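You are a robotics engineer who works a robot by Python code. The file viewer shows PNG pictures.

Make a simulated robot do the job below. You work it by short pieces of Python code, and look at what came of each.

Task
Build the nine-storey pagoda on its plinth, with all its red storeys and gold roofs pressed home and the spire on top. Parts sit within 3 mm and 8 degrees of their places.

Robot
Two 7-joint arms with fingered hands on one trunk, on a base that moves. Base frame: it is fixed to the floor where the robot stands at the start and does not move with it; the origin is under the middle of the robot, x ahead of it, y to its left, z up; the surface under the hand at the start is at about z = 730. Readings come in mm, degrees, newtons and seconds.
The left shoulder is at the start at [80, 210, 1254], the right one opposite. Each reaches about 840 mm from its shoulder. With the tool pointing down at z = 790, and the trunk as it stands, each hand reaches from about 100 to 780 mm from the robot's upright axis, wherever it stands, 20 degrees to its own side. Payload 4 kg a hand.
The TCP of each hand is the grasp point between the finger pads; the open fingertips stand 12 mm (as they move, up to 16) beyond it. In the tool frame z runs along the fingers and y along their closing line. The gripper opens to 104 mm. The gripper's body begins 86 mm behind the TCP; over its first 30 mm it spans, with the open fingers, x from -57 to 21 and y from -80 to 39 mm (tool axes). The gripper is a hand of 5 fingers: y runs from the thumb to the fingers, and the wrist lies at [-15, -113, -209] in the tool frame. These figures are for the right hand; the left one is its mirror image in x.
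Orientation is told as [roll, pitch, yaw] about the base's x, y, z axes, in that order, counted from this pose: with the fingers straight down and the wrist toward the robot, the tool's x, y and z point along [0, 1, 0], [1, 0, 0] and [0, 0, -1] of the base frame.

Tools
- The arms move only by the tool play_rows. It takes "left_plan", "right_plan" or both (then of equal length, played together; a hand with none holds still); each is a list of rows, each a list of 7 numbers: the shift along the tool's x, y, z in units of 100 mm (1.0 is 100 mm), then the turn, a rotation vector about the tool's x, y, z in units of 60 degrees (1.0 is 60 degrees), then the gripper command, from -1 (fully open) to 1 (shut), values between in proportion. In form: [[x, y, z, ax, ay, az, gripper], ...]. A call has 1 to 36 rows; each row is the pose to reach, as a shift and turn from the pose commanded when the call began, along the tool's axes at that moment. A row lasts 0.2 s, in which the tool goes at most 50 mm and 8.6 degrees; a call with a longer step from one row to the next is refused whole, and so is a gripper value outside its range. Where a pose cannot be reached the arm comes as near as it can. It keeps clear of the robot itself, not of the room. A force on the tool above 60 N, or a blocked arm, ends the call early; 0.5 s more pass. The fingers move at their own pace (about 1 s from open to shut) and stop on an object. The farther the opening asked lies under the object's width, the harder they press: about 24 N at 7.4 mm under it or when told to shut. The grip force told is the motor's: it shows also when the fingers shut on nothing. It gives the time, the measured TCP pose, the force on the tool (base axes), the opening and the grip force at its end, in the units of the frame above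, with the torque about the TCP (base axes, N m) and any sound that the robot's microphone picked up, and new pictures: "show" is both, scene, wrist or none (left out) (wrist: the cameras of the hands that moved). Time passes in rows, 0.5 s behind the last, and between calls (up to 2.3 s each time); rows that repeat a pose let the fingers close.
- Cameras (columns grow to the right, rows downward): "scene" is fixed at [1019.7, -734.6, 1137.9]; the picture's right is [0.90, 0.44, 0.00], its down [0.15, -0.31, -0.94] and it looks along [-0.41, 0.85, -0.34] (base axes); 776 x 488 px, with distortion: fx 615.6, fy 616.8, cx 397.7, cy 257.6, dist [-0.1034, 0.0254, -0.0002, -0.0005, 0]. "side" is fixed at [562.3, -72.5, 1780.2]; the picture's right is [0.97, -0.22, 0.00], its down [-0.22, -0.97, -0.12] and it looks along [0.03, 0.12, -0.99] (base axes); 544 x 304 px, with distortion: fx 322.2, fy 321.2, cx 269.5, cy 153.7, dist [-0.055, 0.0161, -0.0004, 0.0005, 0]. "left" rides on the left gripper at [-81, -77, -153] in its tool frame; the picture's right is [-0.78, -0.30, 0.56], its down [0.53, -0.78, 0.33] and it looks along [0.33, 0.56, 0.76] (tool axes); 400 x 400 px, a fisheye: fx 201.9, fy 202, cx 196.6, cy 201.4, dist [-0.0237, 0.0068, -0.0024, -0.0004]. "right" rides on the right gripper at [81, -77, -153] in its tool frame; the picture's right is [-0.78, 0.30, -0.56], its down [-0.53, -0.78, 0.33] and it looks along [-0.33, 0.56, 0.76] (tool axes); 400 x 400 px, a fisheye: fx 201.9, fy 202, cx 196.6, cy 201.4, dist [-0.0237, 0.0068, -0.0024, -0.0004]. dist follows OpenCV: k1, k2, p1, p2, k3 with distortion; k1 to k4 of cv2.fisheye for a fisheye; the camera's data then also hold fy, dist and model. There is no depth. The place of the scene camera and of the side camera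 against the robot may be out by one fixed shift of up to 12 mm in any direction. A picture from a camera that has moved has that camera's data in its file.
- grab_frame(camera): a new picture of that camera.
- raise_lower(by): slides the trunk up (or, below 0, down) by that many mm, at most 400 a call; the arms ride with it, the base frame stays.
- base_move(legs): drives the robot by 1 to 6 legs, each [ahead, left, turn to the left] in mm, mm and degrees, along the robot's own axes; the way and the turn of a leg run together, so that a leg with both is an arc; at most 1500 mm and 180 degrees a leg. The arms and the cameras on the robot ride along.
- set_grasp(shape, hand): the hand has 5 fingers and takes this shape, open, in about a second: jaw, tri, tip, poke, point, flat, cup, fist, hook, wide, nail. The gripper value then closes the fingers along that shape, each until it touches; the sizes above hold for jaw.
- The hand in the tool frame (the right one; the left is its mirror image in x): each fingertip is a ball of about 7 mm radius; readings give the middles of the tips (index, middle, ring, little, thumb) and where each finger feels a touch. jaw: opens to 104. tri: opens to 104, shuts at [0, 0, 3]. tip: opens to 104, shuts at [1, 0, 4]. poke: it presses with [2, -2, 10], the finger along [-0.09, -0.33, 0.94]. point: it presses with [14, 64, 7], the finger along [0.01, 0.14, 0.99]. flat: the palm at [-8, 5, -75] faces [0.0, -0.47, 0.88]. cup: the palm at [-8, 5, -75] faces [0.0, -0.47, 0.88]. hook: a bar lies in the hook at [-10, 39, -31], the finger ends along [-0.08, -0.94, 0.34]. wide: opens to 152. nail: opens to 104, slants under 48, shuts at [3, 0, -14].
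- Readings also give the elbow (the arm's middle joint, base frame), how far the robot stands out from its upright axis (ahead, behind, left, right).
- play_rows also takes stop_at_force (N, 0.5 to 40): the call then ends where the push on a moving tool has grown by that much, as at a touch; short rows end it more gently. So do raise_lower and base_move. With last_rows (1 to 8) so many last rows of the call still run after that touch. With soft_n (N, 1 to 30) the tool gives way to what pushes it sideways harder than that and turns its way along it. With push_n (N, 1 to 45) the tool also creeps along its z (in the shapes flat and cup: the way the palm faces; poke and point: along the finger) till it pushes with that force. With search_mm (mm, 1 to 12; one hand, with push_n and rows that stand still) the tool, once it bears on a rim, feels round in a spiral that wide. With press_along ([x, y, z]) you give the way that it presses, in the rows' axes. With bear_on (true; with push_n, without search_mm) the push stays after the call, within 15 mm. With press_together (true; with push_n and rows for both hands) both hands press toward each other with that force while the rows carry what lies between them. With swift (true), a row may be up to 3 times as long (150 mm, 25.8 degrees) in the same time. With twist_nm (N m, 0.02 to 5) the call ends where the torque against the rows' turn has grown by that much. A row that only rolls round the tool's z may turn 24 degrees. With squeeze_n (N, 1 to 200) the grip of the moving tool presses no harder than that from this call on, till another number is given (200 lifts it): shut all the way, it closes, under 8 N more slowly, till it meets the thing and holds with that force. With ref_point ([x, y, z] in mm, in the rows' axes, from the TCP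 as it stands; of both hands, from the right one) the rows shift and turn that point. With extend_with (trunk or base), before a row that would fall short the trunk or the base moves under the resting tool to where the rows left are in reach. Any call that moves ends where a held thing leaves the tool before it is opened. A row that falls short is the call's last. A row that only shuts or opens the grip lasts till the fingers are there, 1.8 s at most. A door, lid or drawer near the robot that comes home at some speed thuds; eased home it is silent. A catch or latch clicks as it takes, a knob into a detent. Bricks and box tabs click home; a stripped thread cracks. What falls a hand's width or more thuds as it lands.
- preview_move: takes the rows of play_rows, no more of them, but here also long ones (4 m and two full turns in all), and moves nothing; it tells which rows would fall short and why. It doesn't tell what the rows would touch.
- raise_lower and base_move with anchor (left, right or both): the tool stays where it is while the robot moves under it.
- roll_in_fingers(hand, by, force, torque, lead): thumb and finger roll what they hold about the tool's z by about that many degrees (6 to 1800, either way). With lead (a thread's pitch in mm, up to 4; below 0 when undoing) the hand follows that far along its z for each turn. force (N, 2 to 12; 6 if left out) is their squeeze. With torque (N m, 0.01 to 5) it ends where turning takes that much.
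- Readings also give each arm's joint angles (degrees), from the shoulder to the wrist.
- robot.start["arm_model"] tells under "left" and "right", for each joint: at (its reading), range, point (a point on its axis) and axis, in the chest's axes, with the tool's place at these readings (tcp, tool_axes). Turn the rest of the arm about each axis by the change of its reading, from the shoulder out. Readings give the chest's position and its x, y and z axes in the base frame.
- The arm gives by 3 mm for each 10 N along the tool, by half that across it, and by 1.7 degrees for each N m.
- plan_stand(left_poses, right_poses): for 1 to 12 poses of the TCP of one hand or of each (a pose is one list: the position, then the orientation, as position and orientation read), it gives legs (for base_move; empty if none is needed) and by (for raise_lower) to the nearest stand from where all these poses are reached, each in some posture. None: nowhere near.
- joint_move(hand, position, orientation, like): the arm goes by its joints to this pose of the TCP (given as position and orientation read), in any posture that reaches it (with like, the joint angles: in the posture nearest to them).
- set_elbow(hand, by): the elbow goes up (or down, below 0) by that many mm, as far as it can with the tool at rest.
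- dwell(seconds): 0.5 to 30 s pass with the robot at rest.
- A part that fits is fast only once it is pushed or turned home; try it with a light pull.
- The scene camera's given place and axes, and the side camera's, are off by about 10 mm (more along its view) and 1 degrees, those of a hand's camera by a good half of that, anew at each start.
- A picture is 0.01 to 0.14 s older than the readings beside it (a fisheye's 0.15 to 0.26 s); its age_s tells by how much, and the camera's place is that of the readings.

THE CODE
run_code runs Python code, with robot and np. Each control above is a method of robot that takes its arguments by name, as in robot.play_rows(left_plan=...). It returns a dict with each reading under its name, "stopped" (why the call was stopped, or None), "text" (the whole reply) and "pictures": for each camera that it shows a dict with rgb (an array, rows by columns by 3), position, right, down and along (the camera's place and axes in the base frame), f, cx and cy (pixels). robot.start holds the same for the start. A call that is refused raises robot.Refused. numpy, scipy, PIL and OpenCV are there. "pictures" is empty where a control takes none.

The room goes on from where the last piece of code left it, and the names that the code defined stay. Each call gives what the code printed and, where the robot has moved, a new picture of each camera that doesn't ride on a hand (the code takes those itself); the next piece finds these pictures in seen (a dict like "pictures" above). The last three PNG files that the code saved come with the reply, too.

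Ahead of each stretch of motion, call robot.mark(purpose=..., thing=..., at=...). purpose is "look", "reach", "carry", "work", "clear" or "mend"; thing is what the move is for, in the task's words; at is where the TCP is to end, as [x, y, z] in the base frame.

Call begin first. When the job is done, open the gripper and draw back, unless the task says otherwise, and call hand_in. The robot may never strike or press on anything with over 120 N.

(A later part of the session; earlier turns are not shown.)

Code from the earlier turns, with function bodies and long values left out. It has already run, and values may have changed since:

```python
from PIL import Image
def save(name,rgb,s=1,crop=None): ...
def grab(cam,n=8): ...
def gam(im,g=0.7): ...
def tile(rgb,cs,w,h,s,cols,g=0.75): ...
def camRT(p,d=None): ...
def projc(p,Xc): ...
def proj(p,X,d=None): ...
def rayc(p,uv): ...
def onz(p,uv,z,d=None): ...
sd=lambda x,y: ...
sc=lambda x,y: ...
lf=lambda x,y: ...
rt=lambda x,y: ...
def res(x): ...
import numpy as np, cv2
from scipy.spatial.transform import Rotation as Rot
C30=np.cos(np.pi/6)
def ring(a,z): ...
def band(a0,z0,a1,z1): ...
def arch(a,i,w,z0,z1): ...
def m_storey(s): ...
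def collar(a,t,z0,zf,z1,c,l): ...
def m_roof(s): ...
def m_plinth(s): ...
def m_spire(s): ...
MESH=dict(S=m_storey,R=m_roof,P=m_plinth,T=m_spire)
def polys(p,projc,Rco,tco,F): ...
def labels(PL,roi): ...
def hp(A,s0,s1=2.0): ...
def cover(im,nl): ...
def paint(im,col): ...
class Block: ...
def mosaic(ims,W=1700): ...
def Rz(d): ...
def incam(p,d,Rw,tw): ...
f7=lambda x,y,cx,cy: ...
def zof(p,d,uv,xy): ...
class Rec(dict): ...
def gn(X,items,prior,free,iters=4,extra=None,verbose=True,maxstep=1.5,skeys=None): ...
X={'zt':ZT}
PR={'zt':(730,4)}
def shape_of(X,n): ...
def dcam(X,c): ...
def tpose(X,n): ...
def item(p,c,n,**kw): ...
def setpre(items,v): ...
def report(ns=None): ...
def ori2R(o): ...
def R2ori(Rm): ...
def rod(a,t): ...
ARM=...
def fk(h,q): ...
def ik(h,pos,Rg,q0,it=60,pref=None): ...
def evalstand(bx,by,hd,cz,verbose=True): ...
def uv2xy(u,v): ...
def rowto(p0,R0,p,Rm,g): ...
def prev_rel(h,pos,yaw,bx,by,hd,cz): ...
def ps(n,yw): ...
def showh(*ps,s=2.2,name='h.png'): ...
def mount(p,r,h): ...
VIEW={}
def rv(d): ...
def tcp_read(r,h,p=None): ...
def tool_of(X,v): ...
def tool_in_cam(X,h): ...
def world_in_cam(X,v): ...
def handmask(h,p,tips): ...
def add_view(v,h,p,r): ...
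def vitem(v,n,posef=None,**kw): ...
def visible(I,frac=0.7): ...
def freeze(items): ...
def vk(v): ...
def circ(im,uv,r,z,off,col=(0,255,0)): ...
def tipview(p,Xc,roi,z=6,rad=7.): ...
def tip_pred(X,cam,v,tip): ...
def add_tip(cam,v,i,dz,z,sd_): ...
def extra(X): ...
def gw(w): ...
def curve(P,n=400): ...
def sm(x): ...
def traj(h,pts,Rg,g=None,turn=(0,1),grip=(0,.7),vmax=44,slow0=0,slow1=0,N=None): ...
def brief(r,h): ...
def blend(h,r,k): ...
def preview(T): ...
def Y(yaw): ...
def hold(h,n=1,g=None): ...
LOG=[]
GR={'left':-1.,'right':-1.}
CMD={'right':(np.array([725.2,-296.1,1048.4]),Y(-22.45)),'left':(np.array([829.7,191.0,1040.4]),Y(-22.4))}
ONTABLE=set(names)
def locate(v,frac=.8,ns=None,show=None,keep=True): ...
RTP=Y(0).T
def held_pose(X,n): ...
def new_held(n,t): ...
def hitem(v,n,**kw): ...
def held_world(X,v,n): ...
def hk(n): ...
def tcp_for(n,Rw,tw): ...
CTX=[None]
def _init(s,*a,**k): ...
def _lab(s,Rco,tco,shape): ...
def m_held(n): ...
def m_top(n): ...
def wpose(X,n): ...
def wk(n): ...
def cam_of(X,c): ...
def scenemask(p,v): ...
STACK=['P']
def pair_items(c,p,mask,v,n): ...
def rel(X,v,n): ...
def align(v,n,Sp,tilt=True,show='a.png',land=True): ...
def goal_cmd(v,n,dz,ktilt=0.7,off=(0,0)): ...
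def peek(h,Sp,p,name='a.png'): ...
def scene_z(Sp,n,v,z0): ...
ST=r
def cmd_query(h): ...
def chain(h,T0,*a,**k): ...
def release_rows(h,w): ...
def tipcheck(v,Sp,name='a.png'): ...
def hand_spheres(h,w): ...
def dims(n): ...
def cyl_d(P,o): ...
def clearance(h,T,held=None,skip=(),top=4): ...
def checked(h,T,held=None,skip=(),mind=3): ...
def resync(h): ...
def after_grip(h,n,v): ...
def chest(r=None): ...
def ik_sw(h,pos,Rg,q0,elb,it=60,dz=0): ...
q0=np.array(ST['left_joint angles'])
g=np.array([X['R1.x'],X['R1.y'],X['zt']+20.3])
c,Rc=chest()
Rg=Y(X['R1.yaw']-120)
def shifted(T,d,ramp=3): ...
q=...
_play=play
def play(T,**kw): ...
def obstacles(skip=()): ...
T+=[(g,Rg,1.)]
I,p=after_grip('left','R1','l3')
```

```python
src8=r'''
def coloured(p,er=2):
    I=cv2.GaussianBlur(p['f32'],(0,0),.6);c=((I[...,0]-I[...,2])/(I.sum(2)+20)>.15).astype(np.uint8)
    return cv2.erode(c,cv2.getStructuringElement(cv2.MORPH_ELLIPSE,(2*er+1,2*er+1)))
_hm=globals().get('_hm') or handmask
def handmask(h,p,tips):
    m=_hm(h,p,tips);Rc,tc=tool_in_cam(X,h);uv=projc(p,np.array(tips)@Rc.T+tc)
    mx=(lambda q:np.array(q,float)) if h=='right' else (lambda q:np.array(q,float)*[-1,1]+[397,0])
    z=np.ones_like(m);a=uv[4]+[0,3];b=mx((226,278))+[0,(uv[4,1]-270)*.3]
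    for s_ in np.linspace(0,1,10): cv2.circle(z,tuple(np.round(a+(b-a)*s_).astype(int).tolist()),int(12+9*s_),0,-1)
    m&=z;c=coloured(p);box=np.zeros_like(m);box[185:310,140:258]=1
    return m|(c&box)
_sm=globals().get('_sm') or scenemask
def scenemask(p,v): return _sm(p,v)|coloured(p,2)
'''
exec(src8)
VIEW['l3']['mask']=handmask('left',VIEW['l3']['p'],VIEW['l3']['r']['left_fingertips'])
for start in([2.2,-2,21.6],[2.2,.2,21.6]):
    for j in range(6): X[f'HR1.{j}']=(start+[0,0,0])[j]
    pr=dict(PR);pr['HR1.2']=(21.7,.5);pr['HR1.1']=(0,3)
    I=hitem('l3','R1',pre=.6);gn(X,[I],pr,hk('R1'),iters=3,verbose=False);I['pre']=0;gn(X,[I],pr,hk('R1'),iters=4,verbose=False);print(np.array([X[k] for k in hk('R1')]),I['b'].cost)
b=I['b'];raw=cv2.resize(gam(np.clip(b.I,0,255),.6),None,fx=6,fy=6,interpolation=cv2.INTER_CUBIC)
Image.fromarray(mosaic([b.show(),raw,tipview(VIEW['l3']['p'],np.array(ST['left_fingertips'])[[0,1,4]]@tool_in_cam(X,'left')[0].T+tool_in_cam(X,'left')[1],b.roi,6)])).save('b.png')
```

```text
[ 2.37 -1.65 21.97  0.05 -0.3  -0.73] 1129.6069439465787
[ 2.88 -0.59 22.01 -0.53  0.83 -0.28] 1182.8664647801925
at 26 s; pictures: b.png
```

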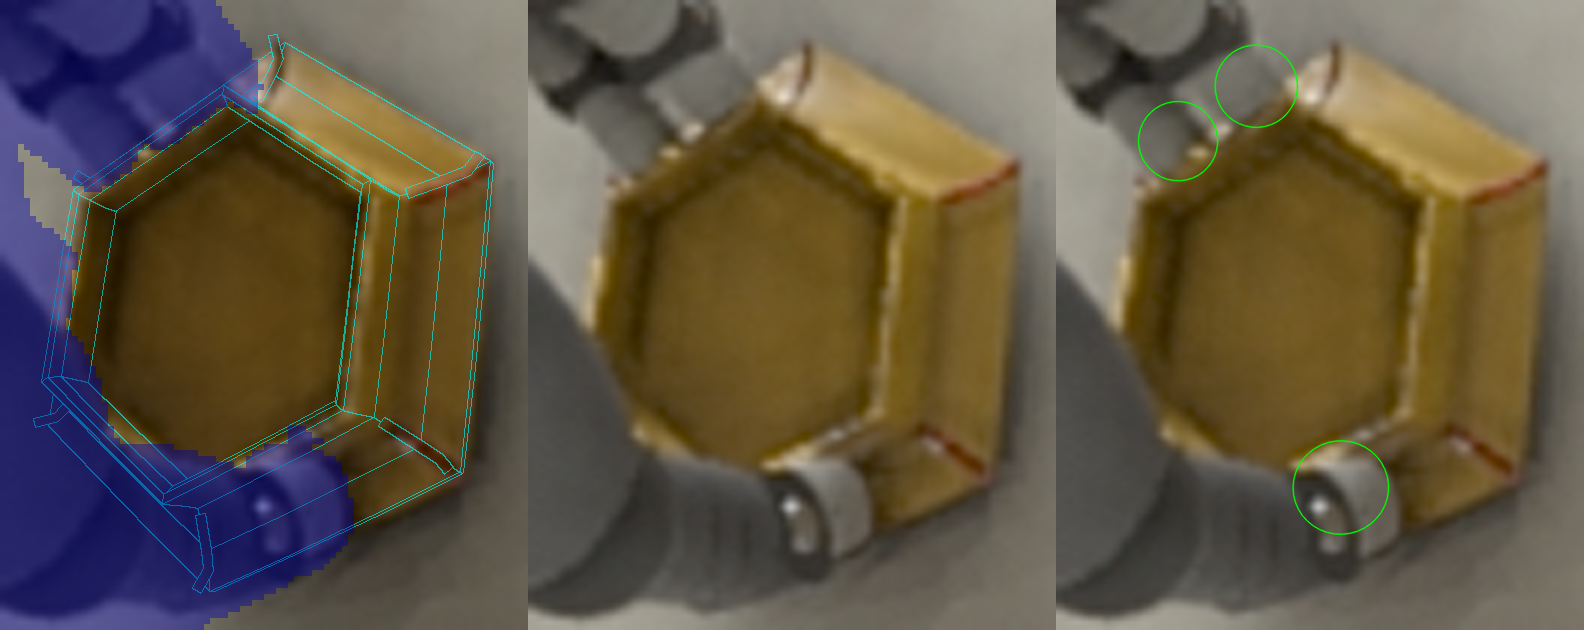

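```python
for j,v_ in enumerate([2.3,-1.8,21.8,0,-.2,-.6]): X[f'HR1.{j}']=v_;PR[f'HR1.{j}']=(v_,1. if j<3 else 1.5)
def seat(n):
    """height of the rim that n meets, and of n's origin when home, both above the origin of the part below"""
    b=STACK[-1];s=shape_of(X,b)
    if b=='P': return s['zt'],s['z2']
    if b[0]=='S': return s['h'],s['h']-X['R:ze']
    return s['zt'],s['zf']
def hover_pose(n,yaw,gap=5.):
    Rq,tq=wpose(X,STACK[-1]);Rp,tp=held_pose(X,n);d=[X[k] for k in hk(n)]
    Rt=Rz(yaw)@(RTP@rv([.5*d[3],.5*d[4],d[5]])).T
    return tq+[0,0,seat(n)[0]+gap]-Rt@tp,Rt
def align(v,n,Sp,show='a.png'):
    lm=locate(v,ns=[q for q in ONTABLE if q not in('P','T')],keep=False)
    for I in lm: I['w']=.3
    freeze(lm)
    A=pair_items(v,VIEW[v]['p'],VIEW[v]['mask'],v,n);B=pair_items('scene',Sp,scenemask(Sp,v),v,n)
    fr=vk(v)+hk(n)+(wk(STACK[-1]) if STACK[-1]!='P' else [])
    pr=dict(PR);pr.update({k:(0,1.2 if k[-1] in'012' else .2) for k in vk(v)})
    for pre,it in((1.4,3),(.7,3),(0,4)):
        setpre(A+B,pre);sd_=gn(X,lm+A+B,pr,fr,iters=it,verbose=False);print('  pre',pre,*rel(X,v,n))
    h=VIEW[v]['h']
    print(' held',np.array([X[k] for k in hk(n)]),'sd',np.array([sd_[k] for k in hk(n)]),'\n tcp',tool_of(X,v)[0],R2ori(tool_of(X,v)[1]),'cmd',CMD[h][0],R2ori(CMD[h][1]),'top',wpose(X,STACK[-1])[1],'rim,home',np.array(seat(n)))
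    if show: Image.fromarray(mosaic([I['b'].show() for I in A+B if 'b' in I],1900)).save(show)
    return lm,A,B
resync('left');tp_,Rt=hover_pose('R1',X['P.yaw']-120,4);p0=CMD['left'][0]
T=traj('left',[p0+[0,0,95],tp_+[0,0,50],tp_],Rt,turn=(.15,.85));checked('left',T,held='R1')
robot.mark(purpose='carry',thing='largest gold roof',at=(tp_-[0,0,9]).round(1).tolist())
r=play({'left':T},free=False);p=grab('left',3);add_view('l4','left',p,r);Sp=grab('scene',3)
_=align('l4','R1',Sp)
```

```text
10 rows: every row is in reach [('tower', (4.0, 10, 'part')), ('plinth', (35.6, 10, 'part')), ('S9', (58.0, 1, 'part')), ('R9', (72.6, 4, 'part'))]
left t 29.2 stop None pos [615.6, -22.5, 819.8] ori [-0.2, -0.1, -114.7] F [-0.2, 0.5, -1.7] T [0.0, -0.01, 0.0] w 49.0 gf 23.9
  tips [-9.6, 32.9, 4.5] [9.4, 34.4, 4.3] [0.5, -35.5, 2.8] elbow [453.0, 261.1, 955.1] q [-25.6, 0.7, 8.1, 100.2, 35.5, -89.8, -71.3] chest 1254.3
  | left_touch: [[-9.1, 29.6, 3.5], [8.2, 29.8, 4.4], -, -, [0.3, -30.1, 2.3]]
  | left joints allow a turn about the tool's z of: [50.0, -140.0]
l4 ['R9', 'S6', 'S5', 'S8', 'S3', 'R3', 'S7'] delta [-0.05 -0.41 -1.23  0.19  0.14  0.  ] tcp [615.72 -22.48 820.09] [  -0.01    0.09 -114.67]
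  pre 1.4 [-0.84 -0.78 36.94] [-1.14 -0.17 -0.08]
  pre 0.7 [-0.77 -0.86 36.97] [-0.75 -0.27  0.03]
  pre 0 [-0.67 -0.87 37.  ] [-0.51 -0.09  0.16]
 held [ 1.26 -0.83 20.73 -0.51 -0.06 -0.39] sd [0.12 0.15 0.16 0.22 0.2  0.17] 
 tcp [615.84 -22.31 820.12] [  -0.01    0.02 -114.67] cmd [615.27 -21.68 819.59] [   0.      0.1  -114.59] top [618.   -21.2  762.39] rim,home [31.19 26.88]
at 29 s; pictures: scene, side, a.png
```

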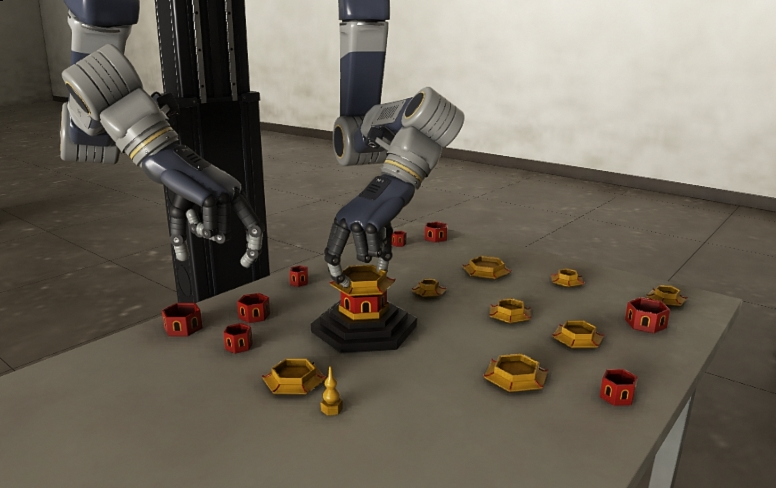

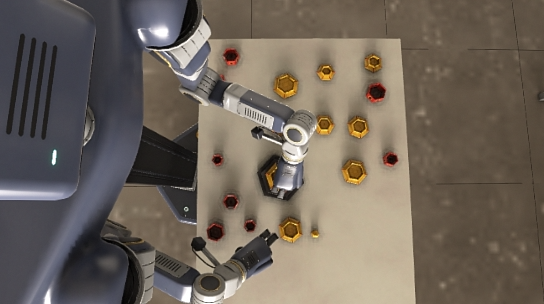

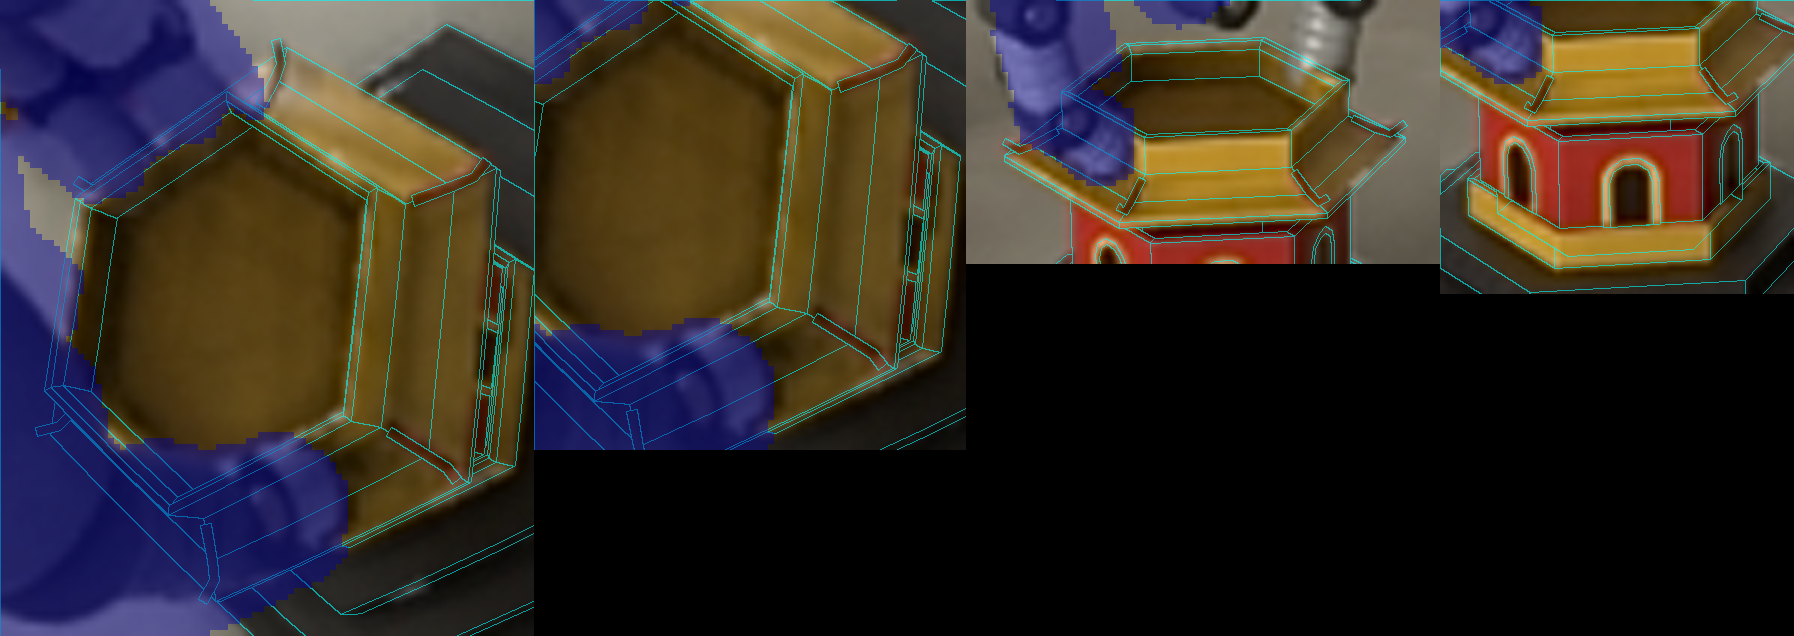

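```python
def set_in(v,n,depth,off=(0,0)):
    h=VIEW[v]['h'];rim,home=seat(n);gap=rel(X,v,n)[0][2]-rim
    pa,Ra=goal_cmd(v,n,rim,off=off)
    zs=[max(min(gap-1,3.),1.5)]+list(np.linspace(0,-depth,1+int(np.ceil(depth/3))))
    return play({h:[(pa+[0,0,z],Ra,1.) for z in zs]},free=False,stop_at_force=7)
def press(h,n,name,F=20,rows=5,tag='p'):
    t=tcp_read(ST,h)[0];robot.mark(purpose='work',thing=name,at=(t-[0,0,3]).round(1).tolist())
    r=play({h:hold(h,rows)},free=False,push_n=F)
    p=grab(h,1);v=tag+n;add_view(v,h,p,r);Sp=grab('scene',3);peek(h,Sp,p)
    I=scene_z(Sp,n,v,wpose(X,STACK[-1])[1][2]+seat(n)[1]+.7);print('  home would be %.2f'%seat(n)[1]);return I,Sp
r=set_in('l4','R1',3)
Sp=grab('scene',2);add_view('tmp','left',grab('left',1),r);I=scene_z(Sp,'R1','tmp',X['WS1.z']+29.5)
if X['WR1.z']-X['WS1.z']<seat('R1')[0]-.8: I,Sp=press('left','R1','largest gold roof')
Image.fromarray(I['b'].show()).save('b.png')
```

```text
left t 30.1 stop None pos [617.1, -21.1, 812.4] ori [-0.2, -0.1, -114.7] F [-0.5, -0.5, -0.6] T [-0.04, -0.01, -0.02] w 49.0 gf 24.4
  tips [-9.6, 32.9, 4.5] [9.4, 34.4, 4.3] [0.5, -35.5, 2.8] elbow [454.2, 262.9, 953.7] q [-25.4, 0.4, 8.2, 98.7, 35.6, -88.5, -72.6] chest 1254.3
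  | left_touch: [[-8.9, 29.2, 3.6], [8.3, 30.0, 4.4], -, -, [0.7, -30.1, 2.7]]
  | left joints allow a turn about the tool's z of: [170.0, -150.0]
  | heard: snap, snap
  R1 sits at [618.35 -20.96 790.48   5.12] above the one below: 28.09
left t 31.3 stop None pos [616.0, -21.3, 810.0] ori [0.4, -0.3, -114.9] F [-0.3, 2.4, 19.7] T [-0.22, 0.09, -0.05] w 49.2 gf 23.9
  tips [-9.6, 32.9, 4.5] [9.1, 33.7, 2.8] [-1.1, -35.3, 2.9] elbow [452.3, 261.6, 953.9] q [-25.4, 0.3, 8.1, 98.3, 35.8, -87.7, -73.2] chest 1254.2
  | left_mean force: [-0.46, 1.81, 15.04]
  | left_touch: [[-9.1, 28.8, 4.6], [8.5, 30.2, 7.7], -, -, [-1.5, -31.2, 2.8]]
  | right_mean force: [-0.01, -0.27, -0.11]
  | left joints allow a turn about the tool's z of: [170.0, -150.0]
  R1 sits at [618.27 -20.97 790.44   5.05] above the one below: 28.05
  home would be 26.88
at 31 s; pictures: scene, side, a.png, b.png
```

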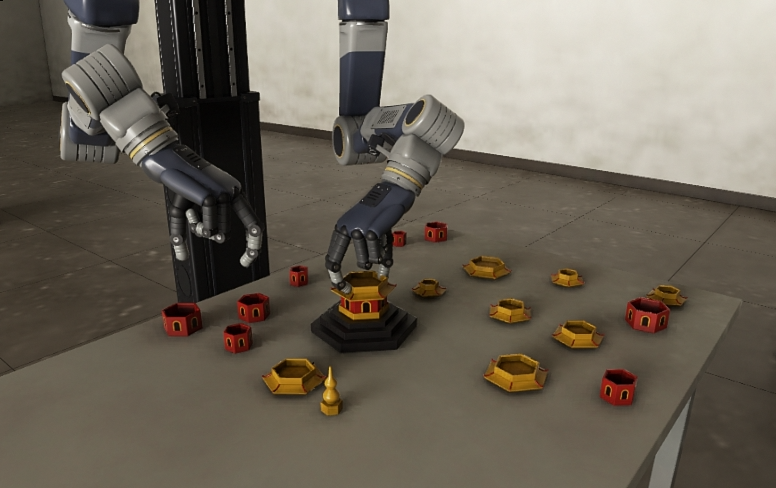

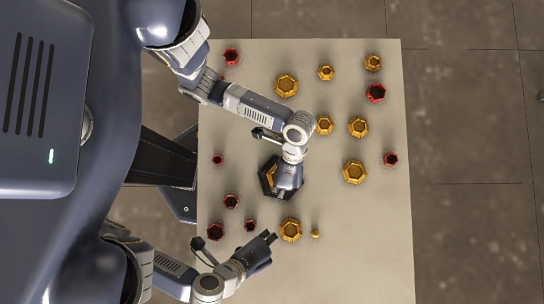

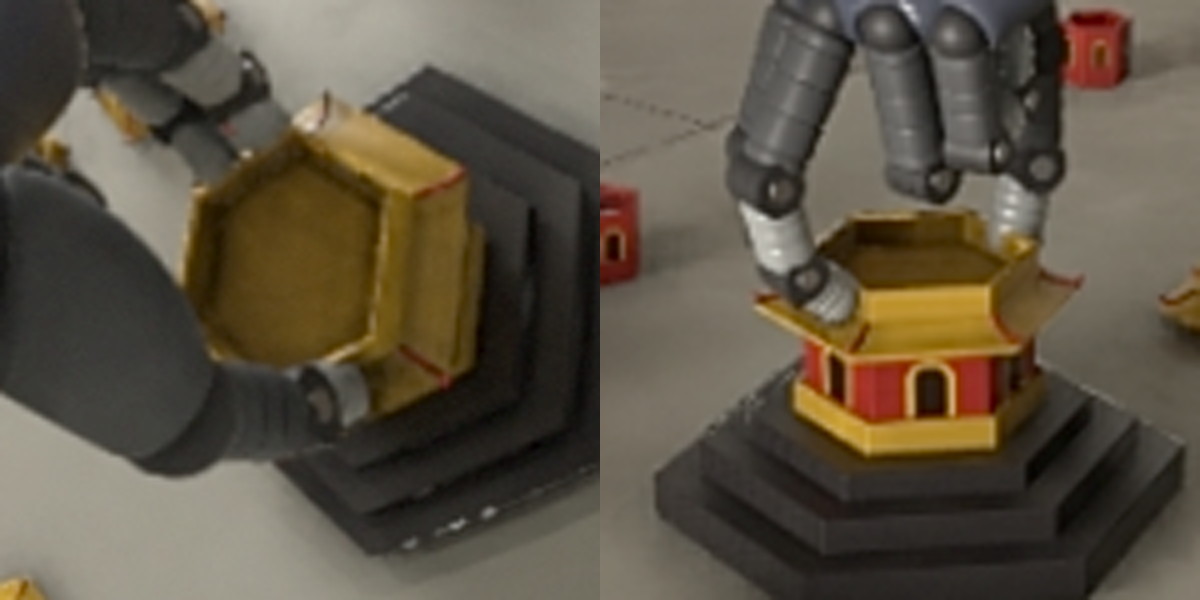

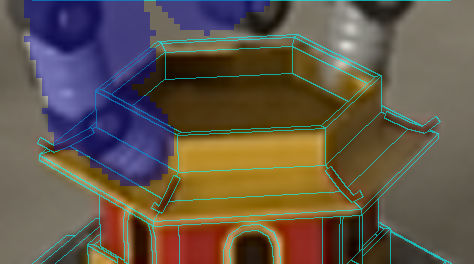

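```python
for i,r in enumerate(LOG): print(i,r['time'],[ (k,r[k]) for k in r if 'heard' in k or 'sound' in k])
print(LOG[-2]['text'])
Sp=grab('scene',6)
Image.fromarray(cv2.resize(gam(Sp['rgb'],.6)[255:345,315:415],None,fx=12,fy=12,interpolation=cv2.INTER_LANCZOS4)).save('a.png')
```

```text
0 6.5 []
1 9.2 []
2 11.6 []
3 13.4 []
4 14.6 []
5 18.9 []
6 21.9 []
7 22.4 []
8 25.9 []
9 29.2 []
10 30.1 [('heard', 'snap, snap')]
11 31.3 []
time: 30.1
left_position: [617.1, -21.1, 812.4]
left_orientation: [-0.2, -0.1, -114.7]
left_wrist_force: [-0.5, -0.5, -0.6]
left_torque: [-0.04, -0.01, -0.02]
left_grip_width: 49.0
left_gripper_force: 24.4
left_shape: tri
left_fingertips: [[-9.6, 32.9, 4.5], [9.4, 34.4, 4.3], [25.5, -5.2, -64.2], [36.5, -4.6, -71.6], [0.5, -35.5, 2.8]]
left_touch: [[-8.9, 29.2, 3.6], [8.3, 30.0, 4.4], -, -, [0.7, -30.1, 2.7]]
left_joint angles: [-25.4, 0.4, 8.2, 98.7, 35.6, -88.5, -72.6]
left_elbow: [454.2, 262.9, 953.7]
right_position: [501.3, -189.5, 882.6]
right_orientation: [-0.1, 0.3, 20.2]
right_wrist_force: [-0.4, 0.5, 0.2]
right_torque: [0.0, -0.03, -0.01]
right_grip_width: 73.0
right_gripper_force: 0.0
right_shape: tri
right_fingertips: [[9.6, 43.0, 4.0], [-9.2, 42.8, 3.8], [-25.4, -7.0, -55.9], [-36.7, -8.9, -62.2], [0.0, -43.5, 2.5]]
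right_joint angles: [-7.4, -27.3, 23.2, 130.7, 39.6, -82.0, -51.4]
right_elbow: [162.2, -87.6, 992.0]
left joints allow a turn about the tool's z of: [170.0, -150.0]
trunk travel left (down, up): [-629.0, 211.0]
robot x, y, heading: [312.1, 89.3, -22.5]
stands out: [390.0, 270.0, 296.0, 325.0]
chest position: [313.1, 87.3, 1254.3]
chest axes: [[0.9242, -0.382, -0.001], [0.382, 0.9242, 0.0003], [0.0008, -0.0007, 1.0]]
heard: snap, snap
at 31 s; pictures: a.png
```

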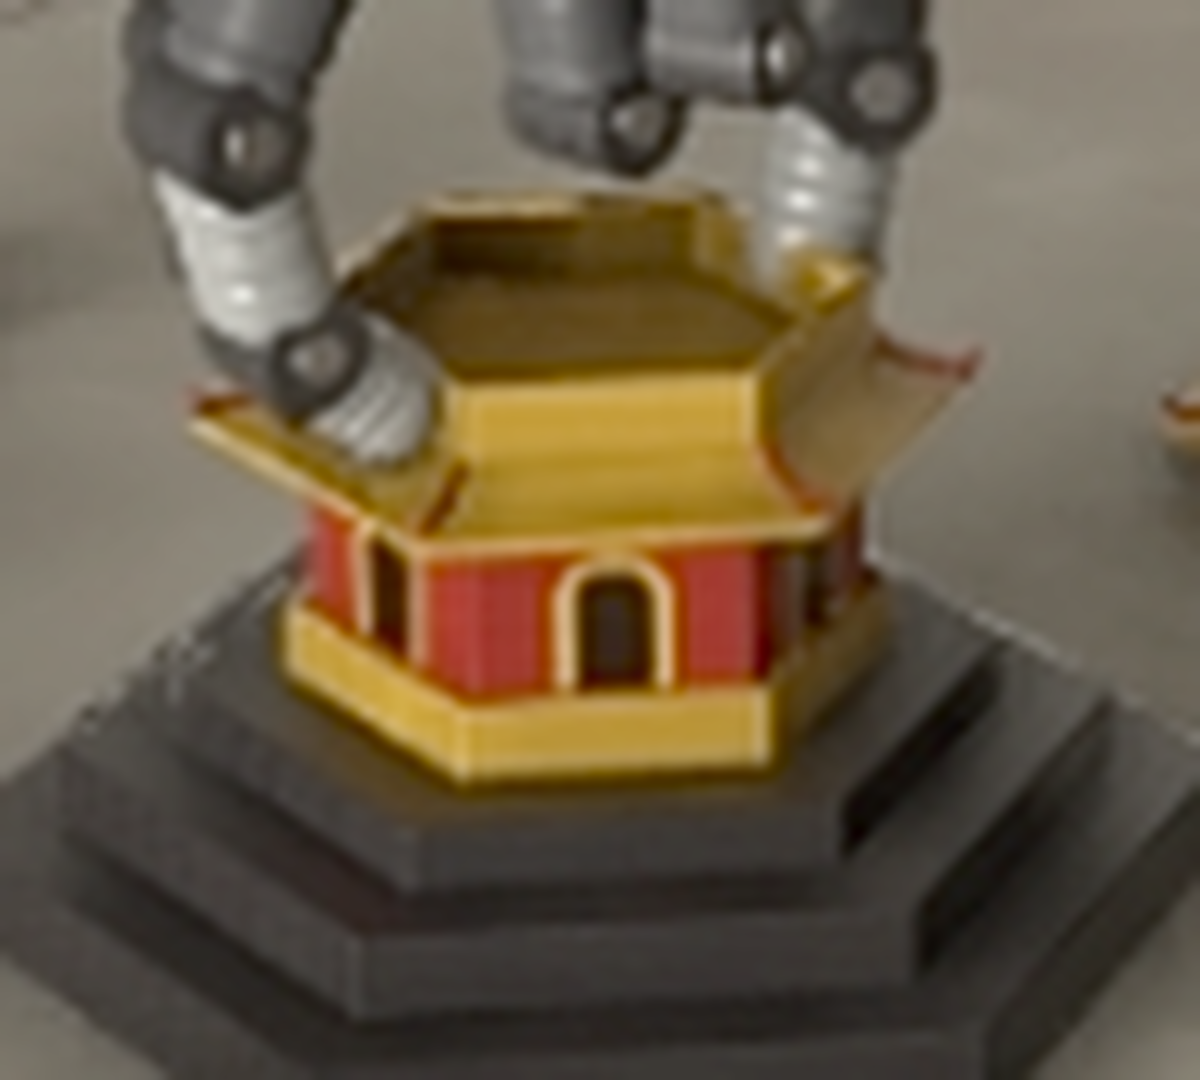

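```python
c=cmd_query('left');print(c);CMD['left']=(c,CMD['left'][1]);Rc_=CMD['left'][1]
robot.mark(purpose='work',thing='largest gold roof',at=[616,-21,812])
u=np.array([c[0],c[1],813.3])
r=play({'left':[((c+u)/2,Rc_,1.)]+[(u,Rc_,1.)]*3},free=False)
Sp=grab('scene',3);I=scene_z(Sp,'R1','pR1',X['WR1.z'])
```

```text
[617.27 -21.53 800.87]
left t 32.2 stop None pos [617.0, -21.4, 811.9] ori [-0.1, 0.2, -114.8] F [-1.0, -1.6, -6.0] T [-0.13, 0.01, 0.0] w 49.0 gf 23.7
  tips [-9.6, 32.9, 4.5] [9.0, 33.6, 3.6] [0.1, -34.8, 2.9] elbow [454.2, 259.5, 953.0] q [-25.4, 0.5, 8.0, 98.8, 35.2, -88.7, -72.2] chest 1253.1
  | left_mean force: [-0.74, -0.97, -4.71]
  | left_touch: [[-9.2, 28.9, 3.5], [9.4, 29.7, 5.3], -, -, [-0.3, -30.7, 2.8]]
  | right_mean force: [-0.09, 0.06, 0.12]
  | left joints allow a turn about the tool's z of: [50.0, -150.0]
  R1 sits at [618.28 -21.03 790.47   5.05] above the one below: 28.08
at 32 s; pictures: scene, side
```

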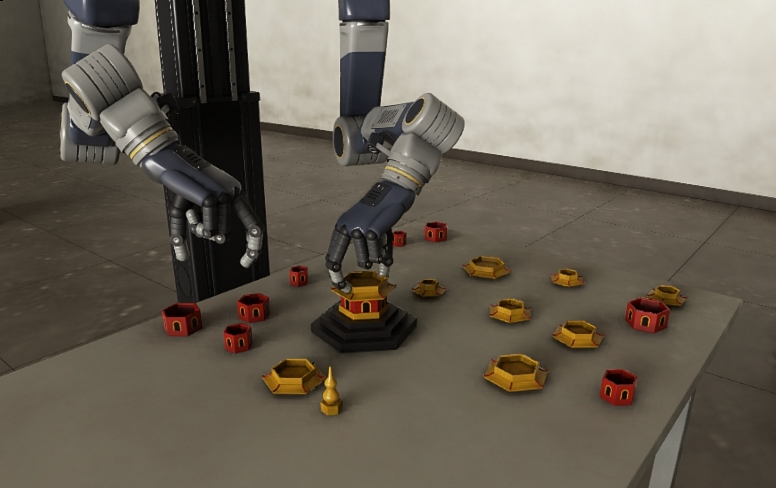

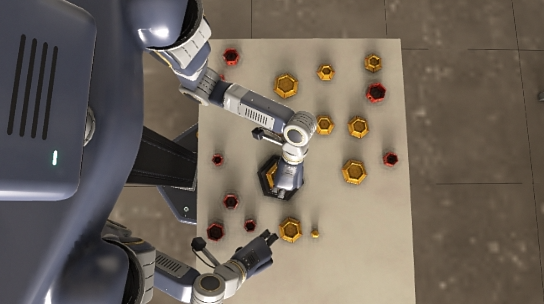

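```python
src9=r'''
NUM='first second third fourth fifth sixth seventh eighth ninth'.split()
def nm(n): return 'spire' if n=='T' else NUM[int(n[1])-1]+(' red storey' if n[0]=='S' else ' gold roof')
PLUG=3.1
def seat(n):
    b=STACK[-1];s=shape_of(X,b)
    if b=='P': return s['zt'],s['z2']
    if b[0]=='S': return s['h'],s['h']-PLUG
    return s['zt'],s['zf']
def opening(n): return 2*X[n+'.a']+(22 if n[0]=='S' else 18)
def do_release(h,n,lift=28,then=None,yaw=None,w2=None):
    T=release_rows(h,2*X[n+'.a']+14)
    if T[0][0][2]-CMD[h][0][2]<1: T=T[1:]
    u=T[-1][0];Rt=T[-1][1]
    if then is None: T=chain(h,T,[u+[0,0,lift]],Rt,None)
    else: T=chain(h,T,[u+[0,0,lift+25]]+[np.array(q,float) for q in then],Y(yaw),gw(w2),turn=(.3,1),grip=(.3,.9))
    STACK.append(n);t=preview({h:T});print(len(T),t,clearance(h,T[3:]) if then is not None else '');STACK.pop();assert t.startswith('every row')
    robot.mark(purpose='clear',thing=nm(n),at=T[-1][0].round(1).tolist())
    r=play({h:T},free=False,quiet=True);print(' released; heard',r.get('heard'),r['stopped'],r[h+'_position'],'elbow',r[h+'_elbow']);resync(h)
    p=grab(h,1);add_view('c'+n,h,p,r)
    Sp=grab('scene',3);I=scene_z(Sp,n,'c'+n,X[f'W{n}.z']);STACK.append(n)
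    X[f'W{n}.x']=.5*(X[f'W{n}.x']+X[f'W{STACK[-2]}.x']);X[f'W{n}.y']=.5*(X[f'W{n}.y']+X[f'W{STACK[-2]}.y'])
    for k in wk(n): PR[k]=(X[k],.3)
    return I
def grasp_pose(n,yaw):
    k=round((yaw-X[n+'.yaw'])/60);Rg=Y(X[n+'.yaw']+60*k)
    z={'S':shape_of(X,n).get('h',0)-5,'R':20.3}[n[0]]
    return np.array([X[n+'.x'],X[n+'.y'],X['zt']+z]),Rg
def plan_reach(h,n,yaw,vias=(),up=70,turn=(0,.75),stop=0):
    g,Rg=grasp_pose(n,yaw)
    return traj(h,[np.array(q,float) for q in vias]+[g+[0,0,up+30],g+[0,0,up-15],g+[0,0,stop]],Rg,gw(opening(n)),turn=turn,grip=(0,.6)),g,Rg
def do_reach(h,n,yaw,**k):
    T,g,Rg=plan_reach(h,n,yaw,**k);checked(h,T,mind=.3);T+=[(g,Rg,1.)]
    robot.mark(purpose='reach',thing=nm(n),at=g.round(1).tolist())
    r=play({h:T},free=False);resync(h)
    I,p=after_grip(h,n,'g'+n);Image.fromarray(I['b'].show()).save('b.png')
    assert r[h+'_gripper_force']>15 and r[h+'_grip_width']>2*X[n+'.a']-14
    return I
def plan_carry(h,n,yaw,vias=None,gap=4.,turn=(.15,.85),over=45):
    k=round((yaw-X['P.yaw'])/60);tp_,Rt=hover_pose(n,X['P.yaw']+60*k,gap);p0=CMD[h][0]
    if vias is None:
        d=tp_-p0;d[2]=0;L=np.linalg.norm(d);d/=L
        vias=[p0+[0,0,max(90,.55*(tp_[2]-p0[2]))],tp_-d*min(.75*L,130)+[0,0,over]]
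    return traj(h,[np.array(q,float) for q in vias]+[tp_+[0,0,over],tp_],Rt,turn=turn),tp_
def do_carry(h,n,yaw,**k):
    T,tp_=plan_carry(h,n,yaw,**k);checked(h,T,held=n,mind=2.5)
    robot.mark(purpose='carry',thing=nm(n),at=(tp_-[0,0,4+seat(n)[0]-seat(n)[1]]).round(1).tolist())
    r=play({h:T},free=False);p=grab(h,3);add_view('h'+n,h,p,r);Sp=grab('scene',3);resync(h)
    return align('h'+n,n,Sp)
'''
exec(src9)
I=do_release('left','R1')
I=do_reach('left','S2',-31)
```

```text
unload by 0.0
4 every row is in reach 
 released; heard None None [616.3, -21.8, 840.4] elbow [457.4, 257.4, 952.5]
  R1 sits at [618.09 -21.03 790.     5.38] above the one below: 27.61
16 rows: every row is in reach [('S2', (7.3, 16, 'sph2')), ('tower', (19.1, 1, 'sph0')), ('R7', (54.8, 16, 'sph9')), ('plinth', (68.2, 1, 'sph0'))]
left t 40.1 stop None pos [992.7, 189.3, 758.2] ori [0.4, 0.7, -30.9] F [0.6, 0.3, -1.4] T [-0.03, 0.0, -0.03] w 48.4 gf 24.1
  tips [-8.9, 29.8, 3.4] [9.1, 29.9, 4.5] [-0.1, -33.5, 3.1] elbow [603.1, 205.4, 992.9] q [7.9, 32.7, 29.9, 52.9, 11.3, -55.8, -50.2] chest 1253.6
  | left_touch: [[-8.7, 25.9, 3.9], [8.7, 24.8, 3.7], -, -, [0.0, -28.0, 2.8]]
  | left joints allow a turn about the tool's z of: [50.0, -110.0]
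gS2 ['R5', 'S6', 'R7'] delta [-0.29  0.43 -0.84  0.05 -0.14  0.07] tcp [992.77 188.46 758.94] [  0.22   0.71 -30.97]
 expected in hand [-0.36  2.17 28.7   0.    0.    0.  ]
 in hand [-0.19  0.12 29.12 -0.34 -0.12  0.34] [0.26 0.28 0.33 0.4  0.43 0.49]
at 40 s; pictures: scene, side, b.png
```

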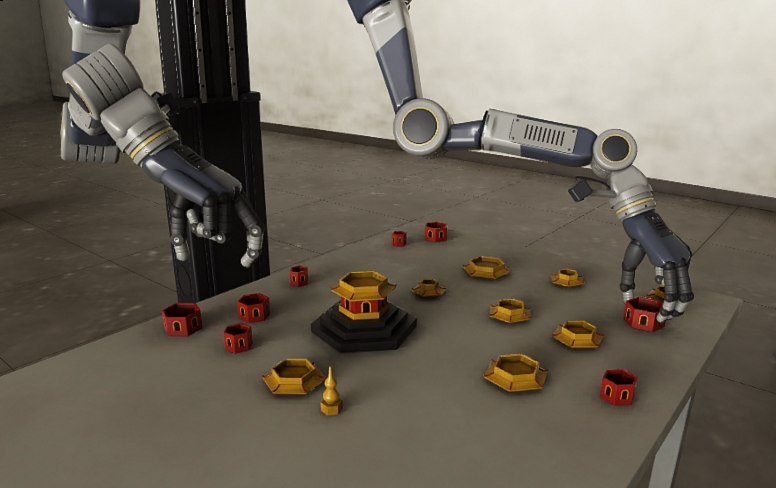

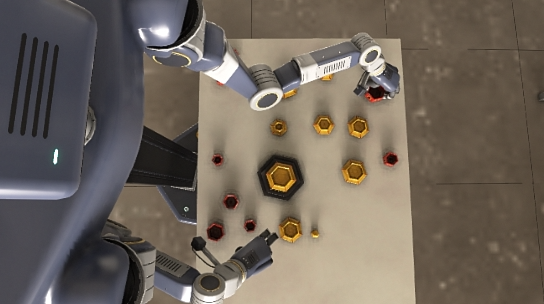

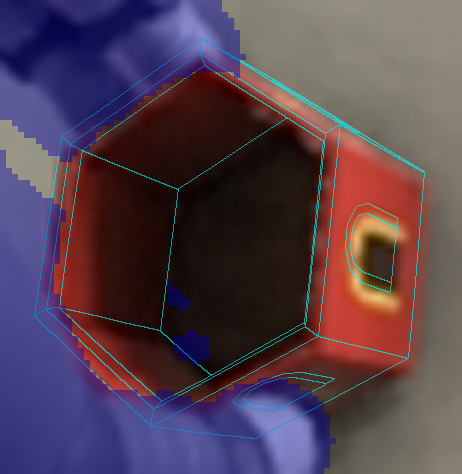

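```python
src10=r'''
def cost_of(items,pre):
    tot=0
    for I in items:
        R0,t0,s0=I['f'](X)
        if 'gb' not in I:
            CTX[0]=I['ctx'](X) if I.get('ctx') else None;I['gb']=Block(I['p'],projc,I.get('mesh') or MESH[I['kind']],R0,t0,s0,mask=I.get('mask'),pre=pre,margin=8);CTX[0]=None
        tot+=I['gb'].solve(R0,t0,s0,it=1)
    return tot
def grid(items,keys,steps,pre=.7):
    import itertools
    base=[X[k] for k in keys];best=None
    for d in itertools.product(*steps):
        for k,b,e in zip(keys,base,d): X[k]=b+e
        c=cost_of(items,pre)
        if best is None or c<best[0]: best=(c,d)
    for k,b,e in zip(keys,base,best[1]): X[k]=b+e
    for I in items: I.pop('gb',None)
    return best[1]
def fit_in_hand(h,n,v):
    t,Rt=tool_of(X,v);Rw,tw=tpose(X,n);new_held(n,Rt.T@(tw-t));e=np.array([X[k] for k in hk(n)])
    I=hitem(v,n);X[f'H{n}.1']=-1.;grid([I],hk(n)[:2],[np.arange(-2,2.1,1),np.arange(-3,3.1,1)])
    grid([I],[hk(n)[5]],[np.arange(-6,6.1,2)])
    pr=dict(PR);pr[f'H{n}.2']=(X[f'H{n}.2'],.5);pr[f'H{n}.1']=(X[f'H{n}.1'],1.5);pr[f'H{n}.5']=(X[f'H{n}.5'],2.5)
    for j in(3,4): pr[f'H{n}.{j}']=(0,1.)
    I['pre']=.6;gn(X,[I],pr,hk(n),iters=3,verbose=False);I['pre']=0;sd_=gn(X,[I],pr,hk(n),iters=3,verbose=False)
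    print(' expected',e[:3],'in hand',np.array([X[k] for k in hk(n)]))
    for k in hk(n): PR[k]=(X[k],1.2 if k[-1] in'012' else 1.5)
    return I
def after_grip(h,n,v):
    p=grab(h,2);add_view(v,h,p,ST);ONTABLE.discard(n)
    locate(v,ns=[q for q in ONTABLE if q not in('P','T')],keep=False)
    fixori(h,v);return fit_in_hand(h,n,v),p
def fixori(h,v,k=.6):
    Rt=tool_of(X,v)[1];CMD[h]=(CMD[h][0],Rot.from_rotvec(k*Rot.from_matrix(Rt@CMD[h][1].T).as_rotvec()).as_matrix()@CMD[h][1])
def play(T,free=False,quiet=False,**kw):
    global ST
    plans={h+'_plan':[rowto(*CMD[h],p,Rm,g) for p,Rm,g in t] for h,t in T.items()}
    r=robot.play_rows(**plans,**kw);ST=r;LOG.append(r)
    for h,t in T.items():
        CMD[h]=(t[-1][0].copy(),t[-1][1].copy());GR[h]=t[-1][2]
        if 'out of reach' in r['text']: blend(h,r,1.)
        resync(h)
        if not quiet: brief(r,h)
    if 'out of reach' in r['text']: print(r['text']);raise RuntimeError('fell short')
    return r
def brief(r,h):
    print(h,'t',r['time'],'pos',r[h+'_position'],'ori',r[h+'_orientation'],'F',r[h+'_wrist_force'],'w',r[h+'_grip_width'],'gf',r[h+'_gripper_force'],'| HEARD' if r.get('heard') else '',r.get('heard') or '','| STOP '+r['stopped'][:70] if r['stopped'] else '')
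    print('   elbow',np.round(r[h+'_elbow']),'q',np.round(r[h+'_joint angles']),'chest',r['chest position'][2],*[l for l in r['text'].split('\n') if l.startswith(h+'_touch')])
def align(v,n,Sp,show='a.png'):
    h=VIEW[v]['h'];lm=locate(v,ns=[q for q in ONTABLE if q not in('P','T')],keep=False)
    for I in lm: I['w']=.3
    freeze(lm);fixori(h,v)
    A=pair_items(v,VIEW[v]['p'],VIEW[v]['mask'],v,n);B=pair_items('scene',Sp,scenemask(Sp,v),v,n)
    d=grid(A[:1],hk(n)[:2],[np.arange(-1,1.1,1),np.arange(-2,2.1,1)])
    fr=vk(v)+hk(n)+wk(STACK[-1])
    pr=dict(PR);pr.update({k:(0,1.2 if k[-1] in'012' else .2) for k in vk(v)})
    for pre,it in((1.3,3),(.6,3),(0,4)):
        setpre(A+B,pre);sd_=gn(X,lm+A+B,pr,fr,iters=it,verbose=False);print('  pre',pre,*rel(X,v,n))
    print(' held',np.array([X[k] for k in hk(n)]),'sd',np.array([sd_[k] for k in hk(n)]),'\n tcp',tool_of(X,v)[0],R2ori(tool_of(X,v)[1]),'cmd',CMD[h][0],R2ori(CMD[h][1]),'top',np.array([X[k] for k in wk(STACK[-1])]),'rim,home',np.array(seat(n)))
    if show: Image.fromarray(mosaic([I['b'].show() for I in A+B if 'b' in I],1900)).save(show)
    return lm,A,B
'''
exec(src10)
fixori('left','gS2',.9);I=fit_in_hand('left','S2','gS2');Image.fromarray(I['b'].show()).save('b.png')
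_=do_carry('left','S2',-55)
```

```text
expected [-0.36  2.17 28.7 ] in hand [-0.07 -2.39 28.51 -0.26 -0.53 -0.01]
14 rows: every row is in reach [('tower', (3.9, 14, 'part')), ('R7', (41.5, 1, 'part')), ('plinth', (53.2, 14, 'part')), ('R5', (55.5, 2, 'part'))]
left t 43.3 pos [619.7, -24.4, 843.0] ori [0.4, 0.6, -54.9] F [-0.7, -0.1, 0.0] w 43.1 gf 23.6   
   elbow [419. 323. 963.] q [-34. -12.  -4. 116.  -4. -67.   5.] chest 1252.7 left_touch: [[-9.3, 26.0, 3.8], [8.4, 25.6, 4.5], -, -, [0.1, -28.3, 3.0]]
hS2 ['R8', 'R9', 'S5', 'S8', 'R6', 'R4', 'S7'] delta [-0.81  0.39 -2.66 -0.01  0.32  0.04] tcp [619.5  -25.54 844.27] [  0.72   0.54 -54.95]
  pre 1.3 [ 1.69 -3.23 24.99] [0.46 0.41 0.13]
  pre 0.6 [ 1.66 -3.16 24.95] [0.37 0.55 0.27]
  pre 0 [ 1.56 -3.17 25.05] [0.31 0.5  0.28]
 held [ 0.01 -0.58 29.43 -0.35 -0.05  0.85] sd [0.09 0.14 0.15 0.18 0.24 0.18] 
 tcp [619.53 -25.46 844.25] [  0.7    0.53 -54.95] cmd [620.25 -24.2  841.29] [  0.49   0.43 -55.04] top [617.78 -21.38 789.78   5.62] rim,home [21.4  12.43]
at 43 s; pictures: scene, side, b.png, a.png
```

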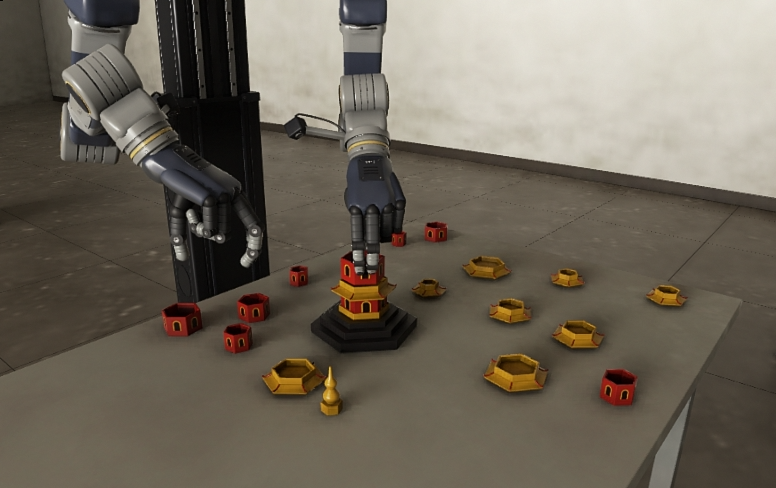

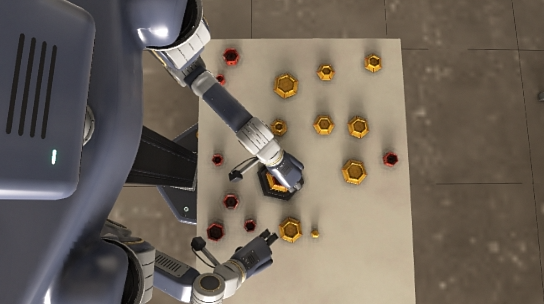

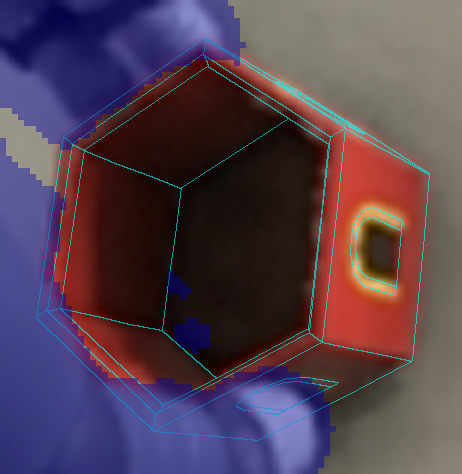

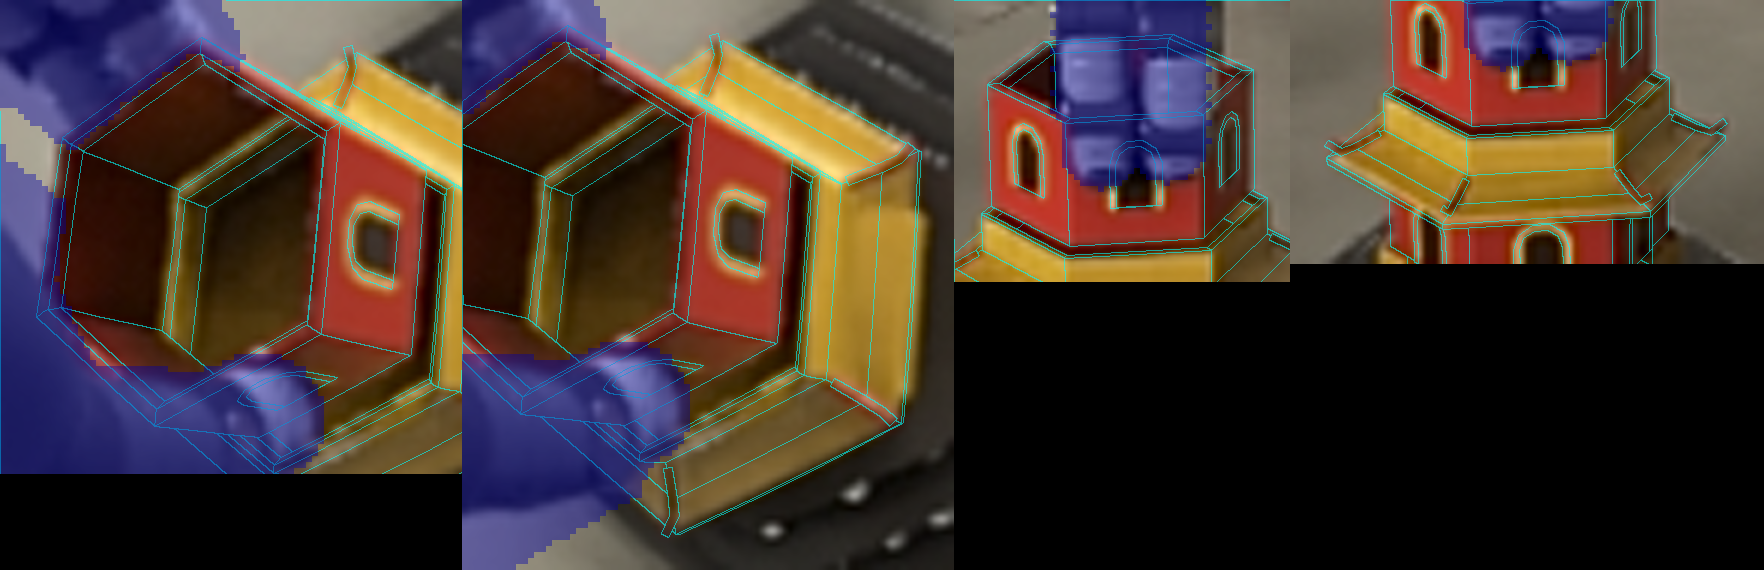

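```python
src11=r'''
def do_insert(h,n,off=(0,0),F=20):
    v='h'+n;rim,home=seat(n);r=set_in(v,n,4.2 if n[0]!='R' else 3,off)
    Sp=grab('scene',2);add_view('s'+n,h,grab(h,1),r);b=wpose(X,STACK[-1])[1][2]
    I=scene_z(Sp,n,'s'+n,b+rim-3)
    if X[f'W{n}.z']-b>rim-1.2:
        peek(h,Sp,VIEW['s'+n]['p']);Image.fromarray(I['b'].show()).save('b.png');raise RuntimeError('not in the mouth')
    I,Sp=press(h,n,nm(n),F=F);Image.fromarray(I['b'].show()).save('b.png')
    return X[f'W{n}.z']-b-home
'''
exec(src11)
X['WR1.yaw']=5.1
print(do_insert('left','S2'))
```

```text
left t 44.5 pos [618.7, -21.1, 838.3] ori [0.5, 0.0, -55.6] F [3.1, -1.0, 5.0] w 43.1 gf 23.7   
   elbow [414. 328. 965.] q [-34. -14.  -3. 116.  -3. -64.   4.] chest 1252.8 left_touch: [[-8.2, 25.8, 3.6], [8.0, 26.2, 4.2], -, -, [0.0, -28.2, 3.5]]
  S2 sits at [618.21 -21.15 808.43   5.25] above the one below: 18.65
left t 45.8 pos [619.2, -21.7, 828.7] ori [0.4, -0.5, -55.5] F [0.3, 1.8, 20.4] w 43.6 gf 23.8 | HEARD snap 
   elbow [415. 331. 970.] q [-34. -14.  -3. 114.  -4. -62.   4.] chest 1253.1 left_touch: [[-7.8, 25.0, 3.6], [8.1, 24.6, 4.1], -, -, [-0.1, -29.0, 2.4]]
  S2 sits at [618.22 -21.13 801.19   4.79] above the one below: 11.41
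  home would be 12.43
-1.020086396479769
at 46 s; pictures: scene, side, a.png, b.png
```

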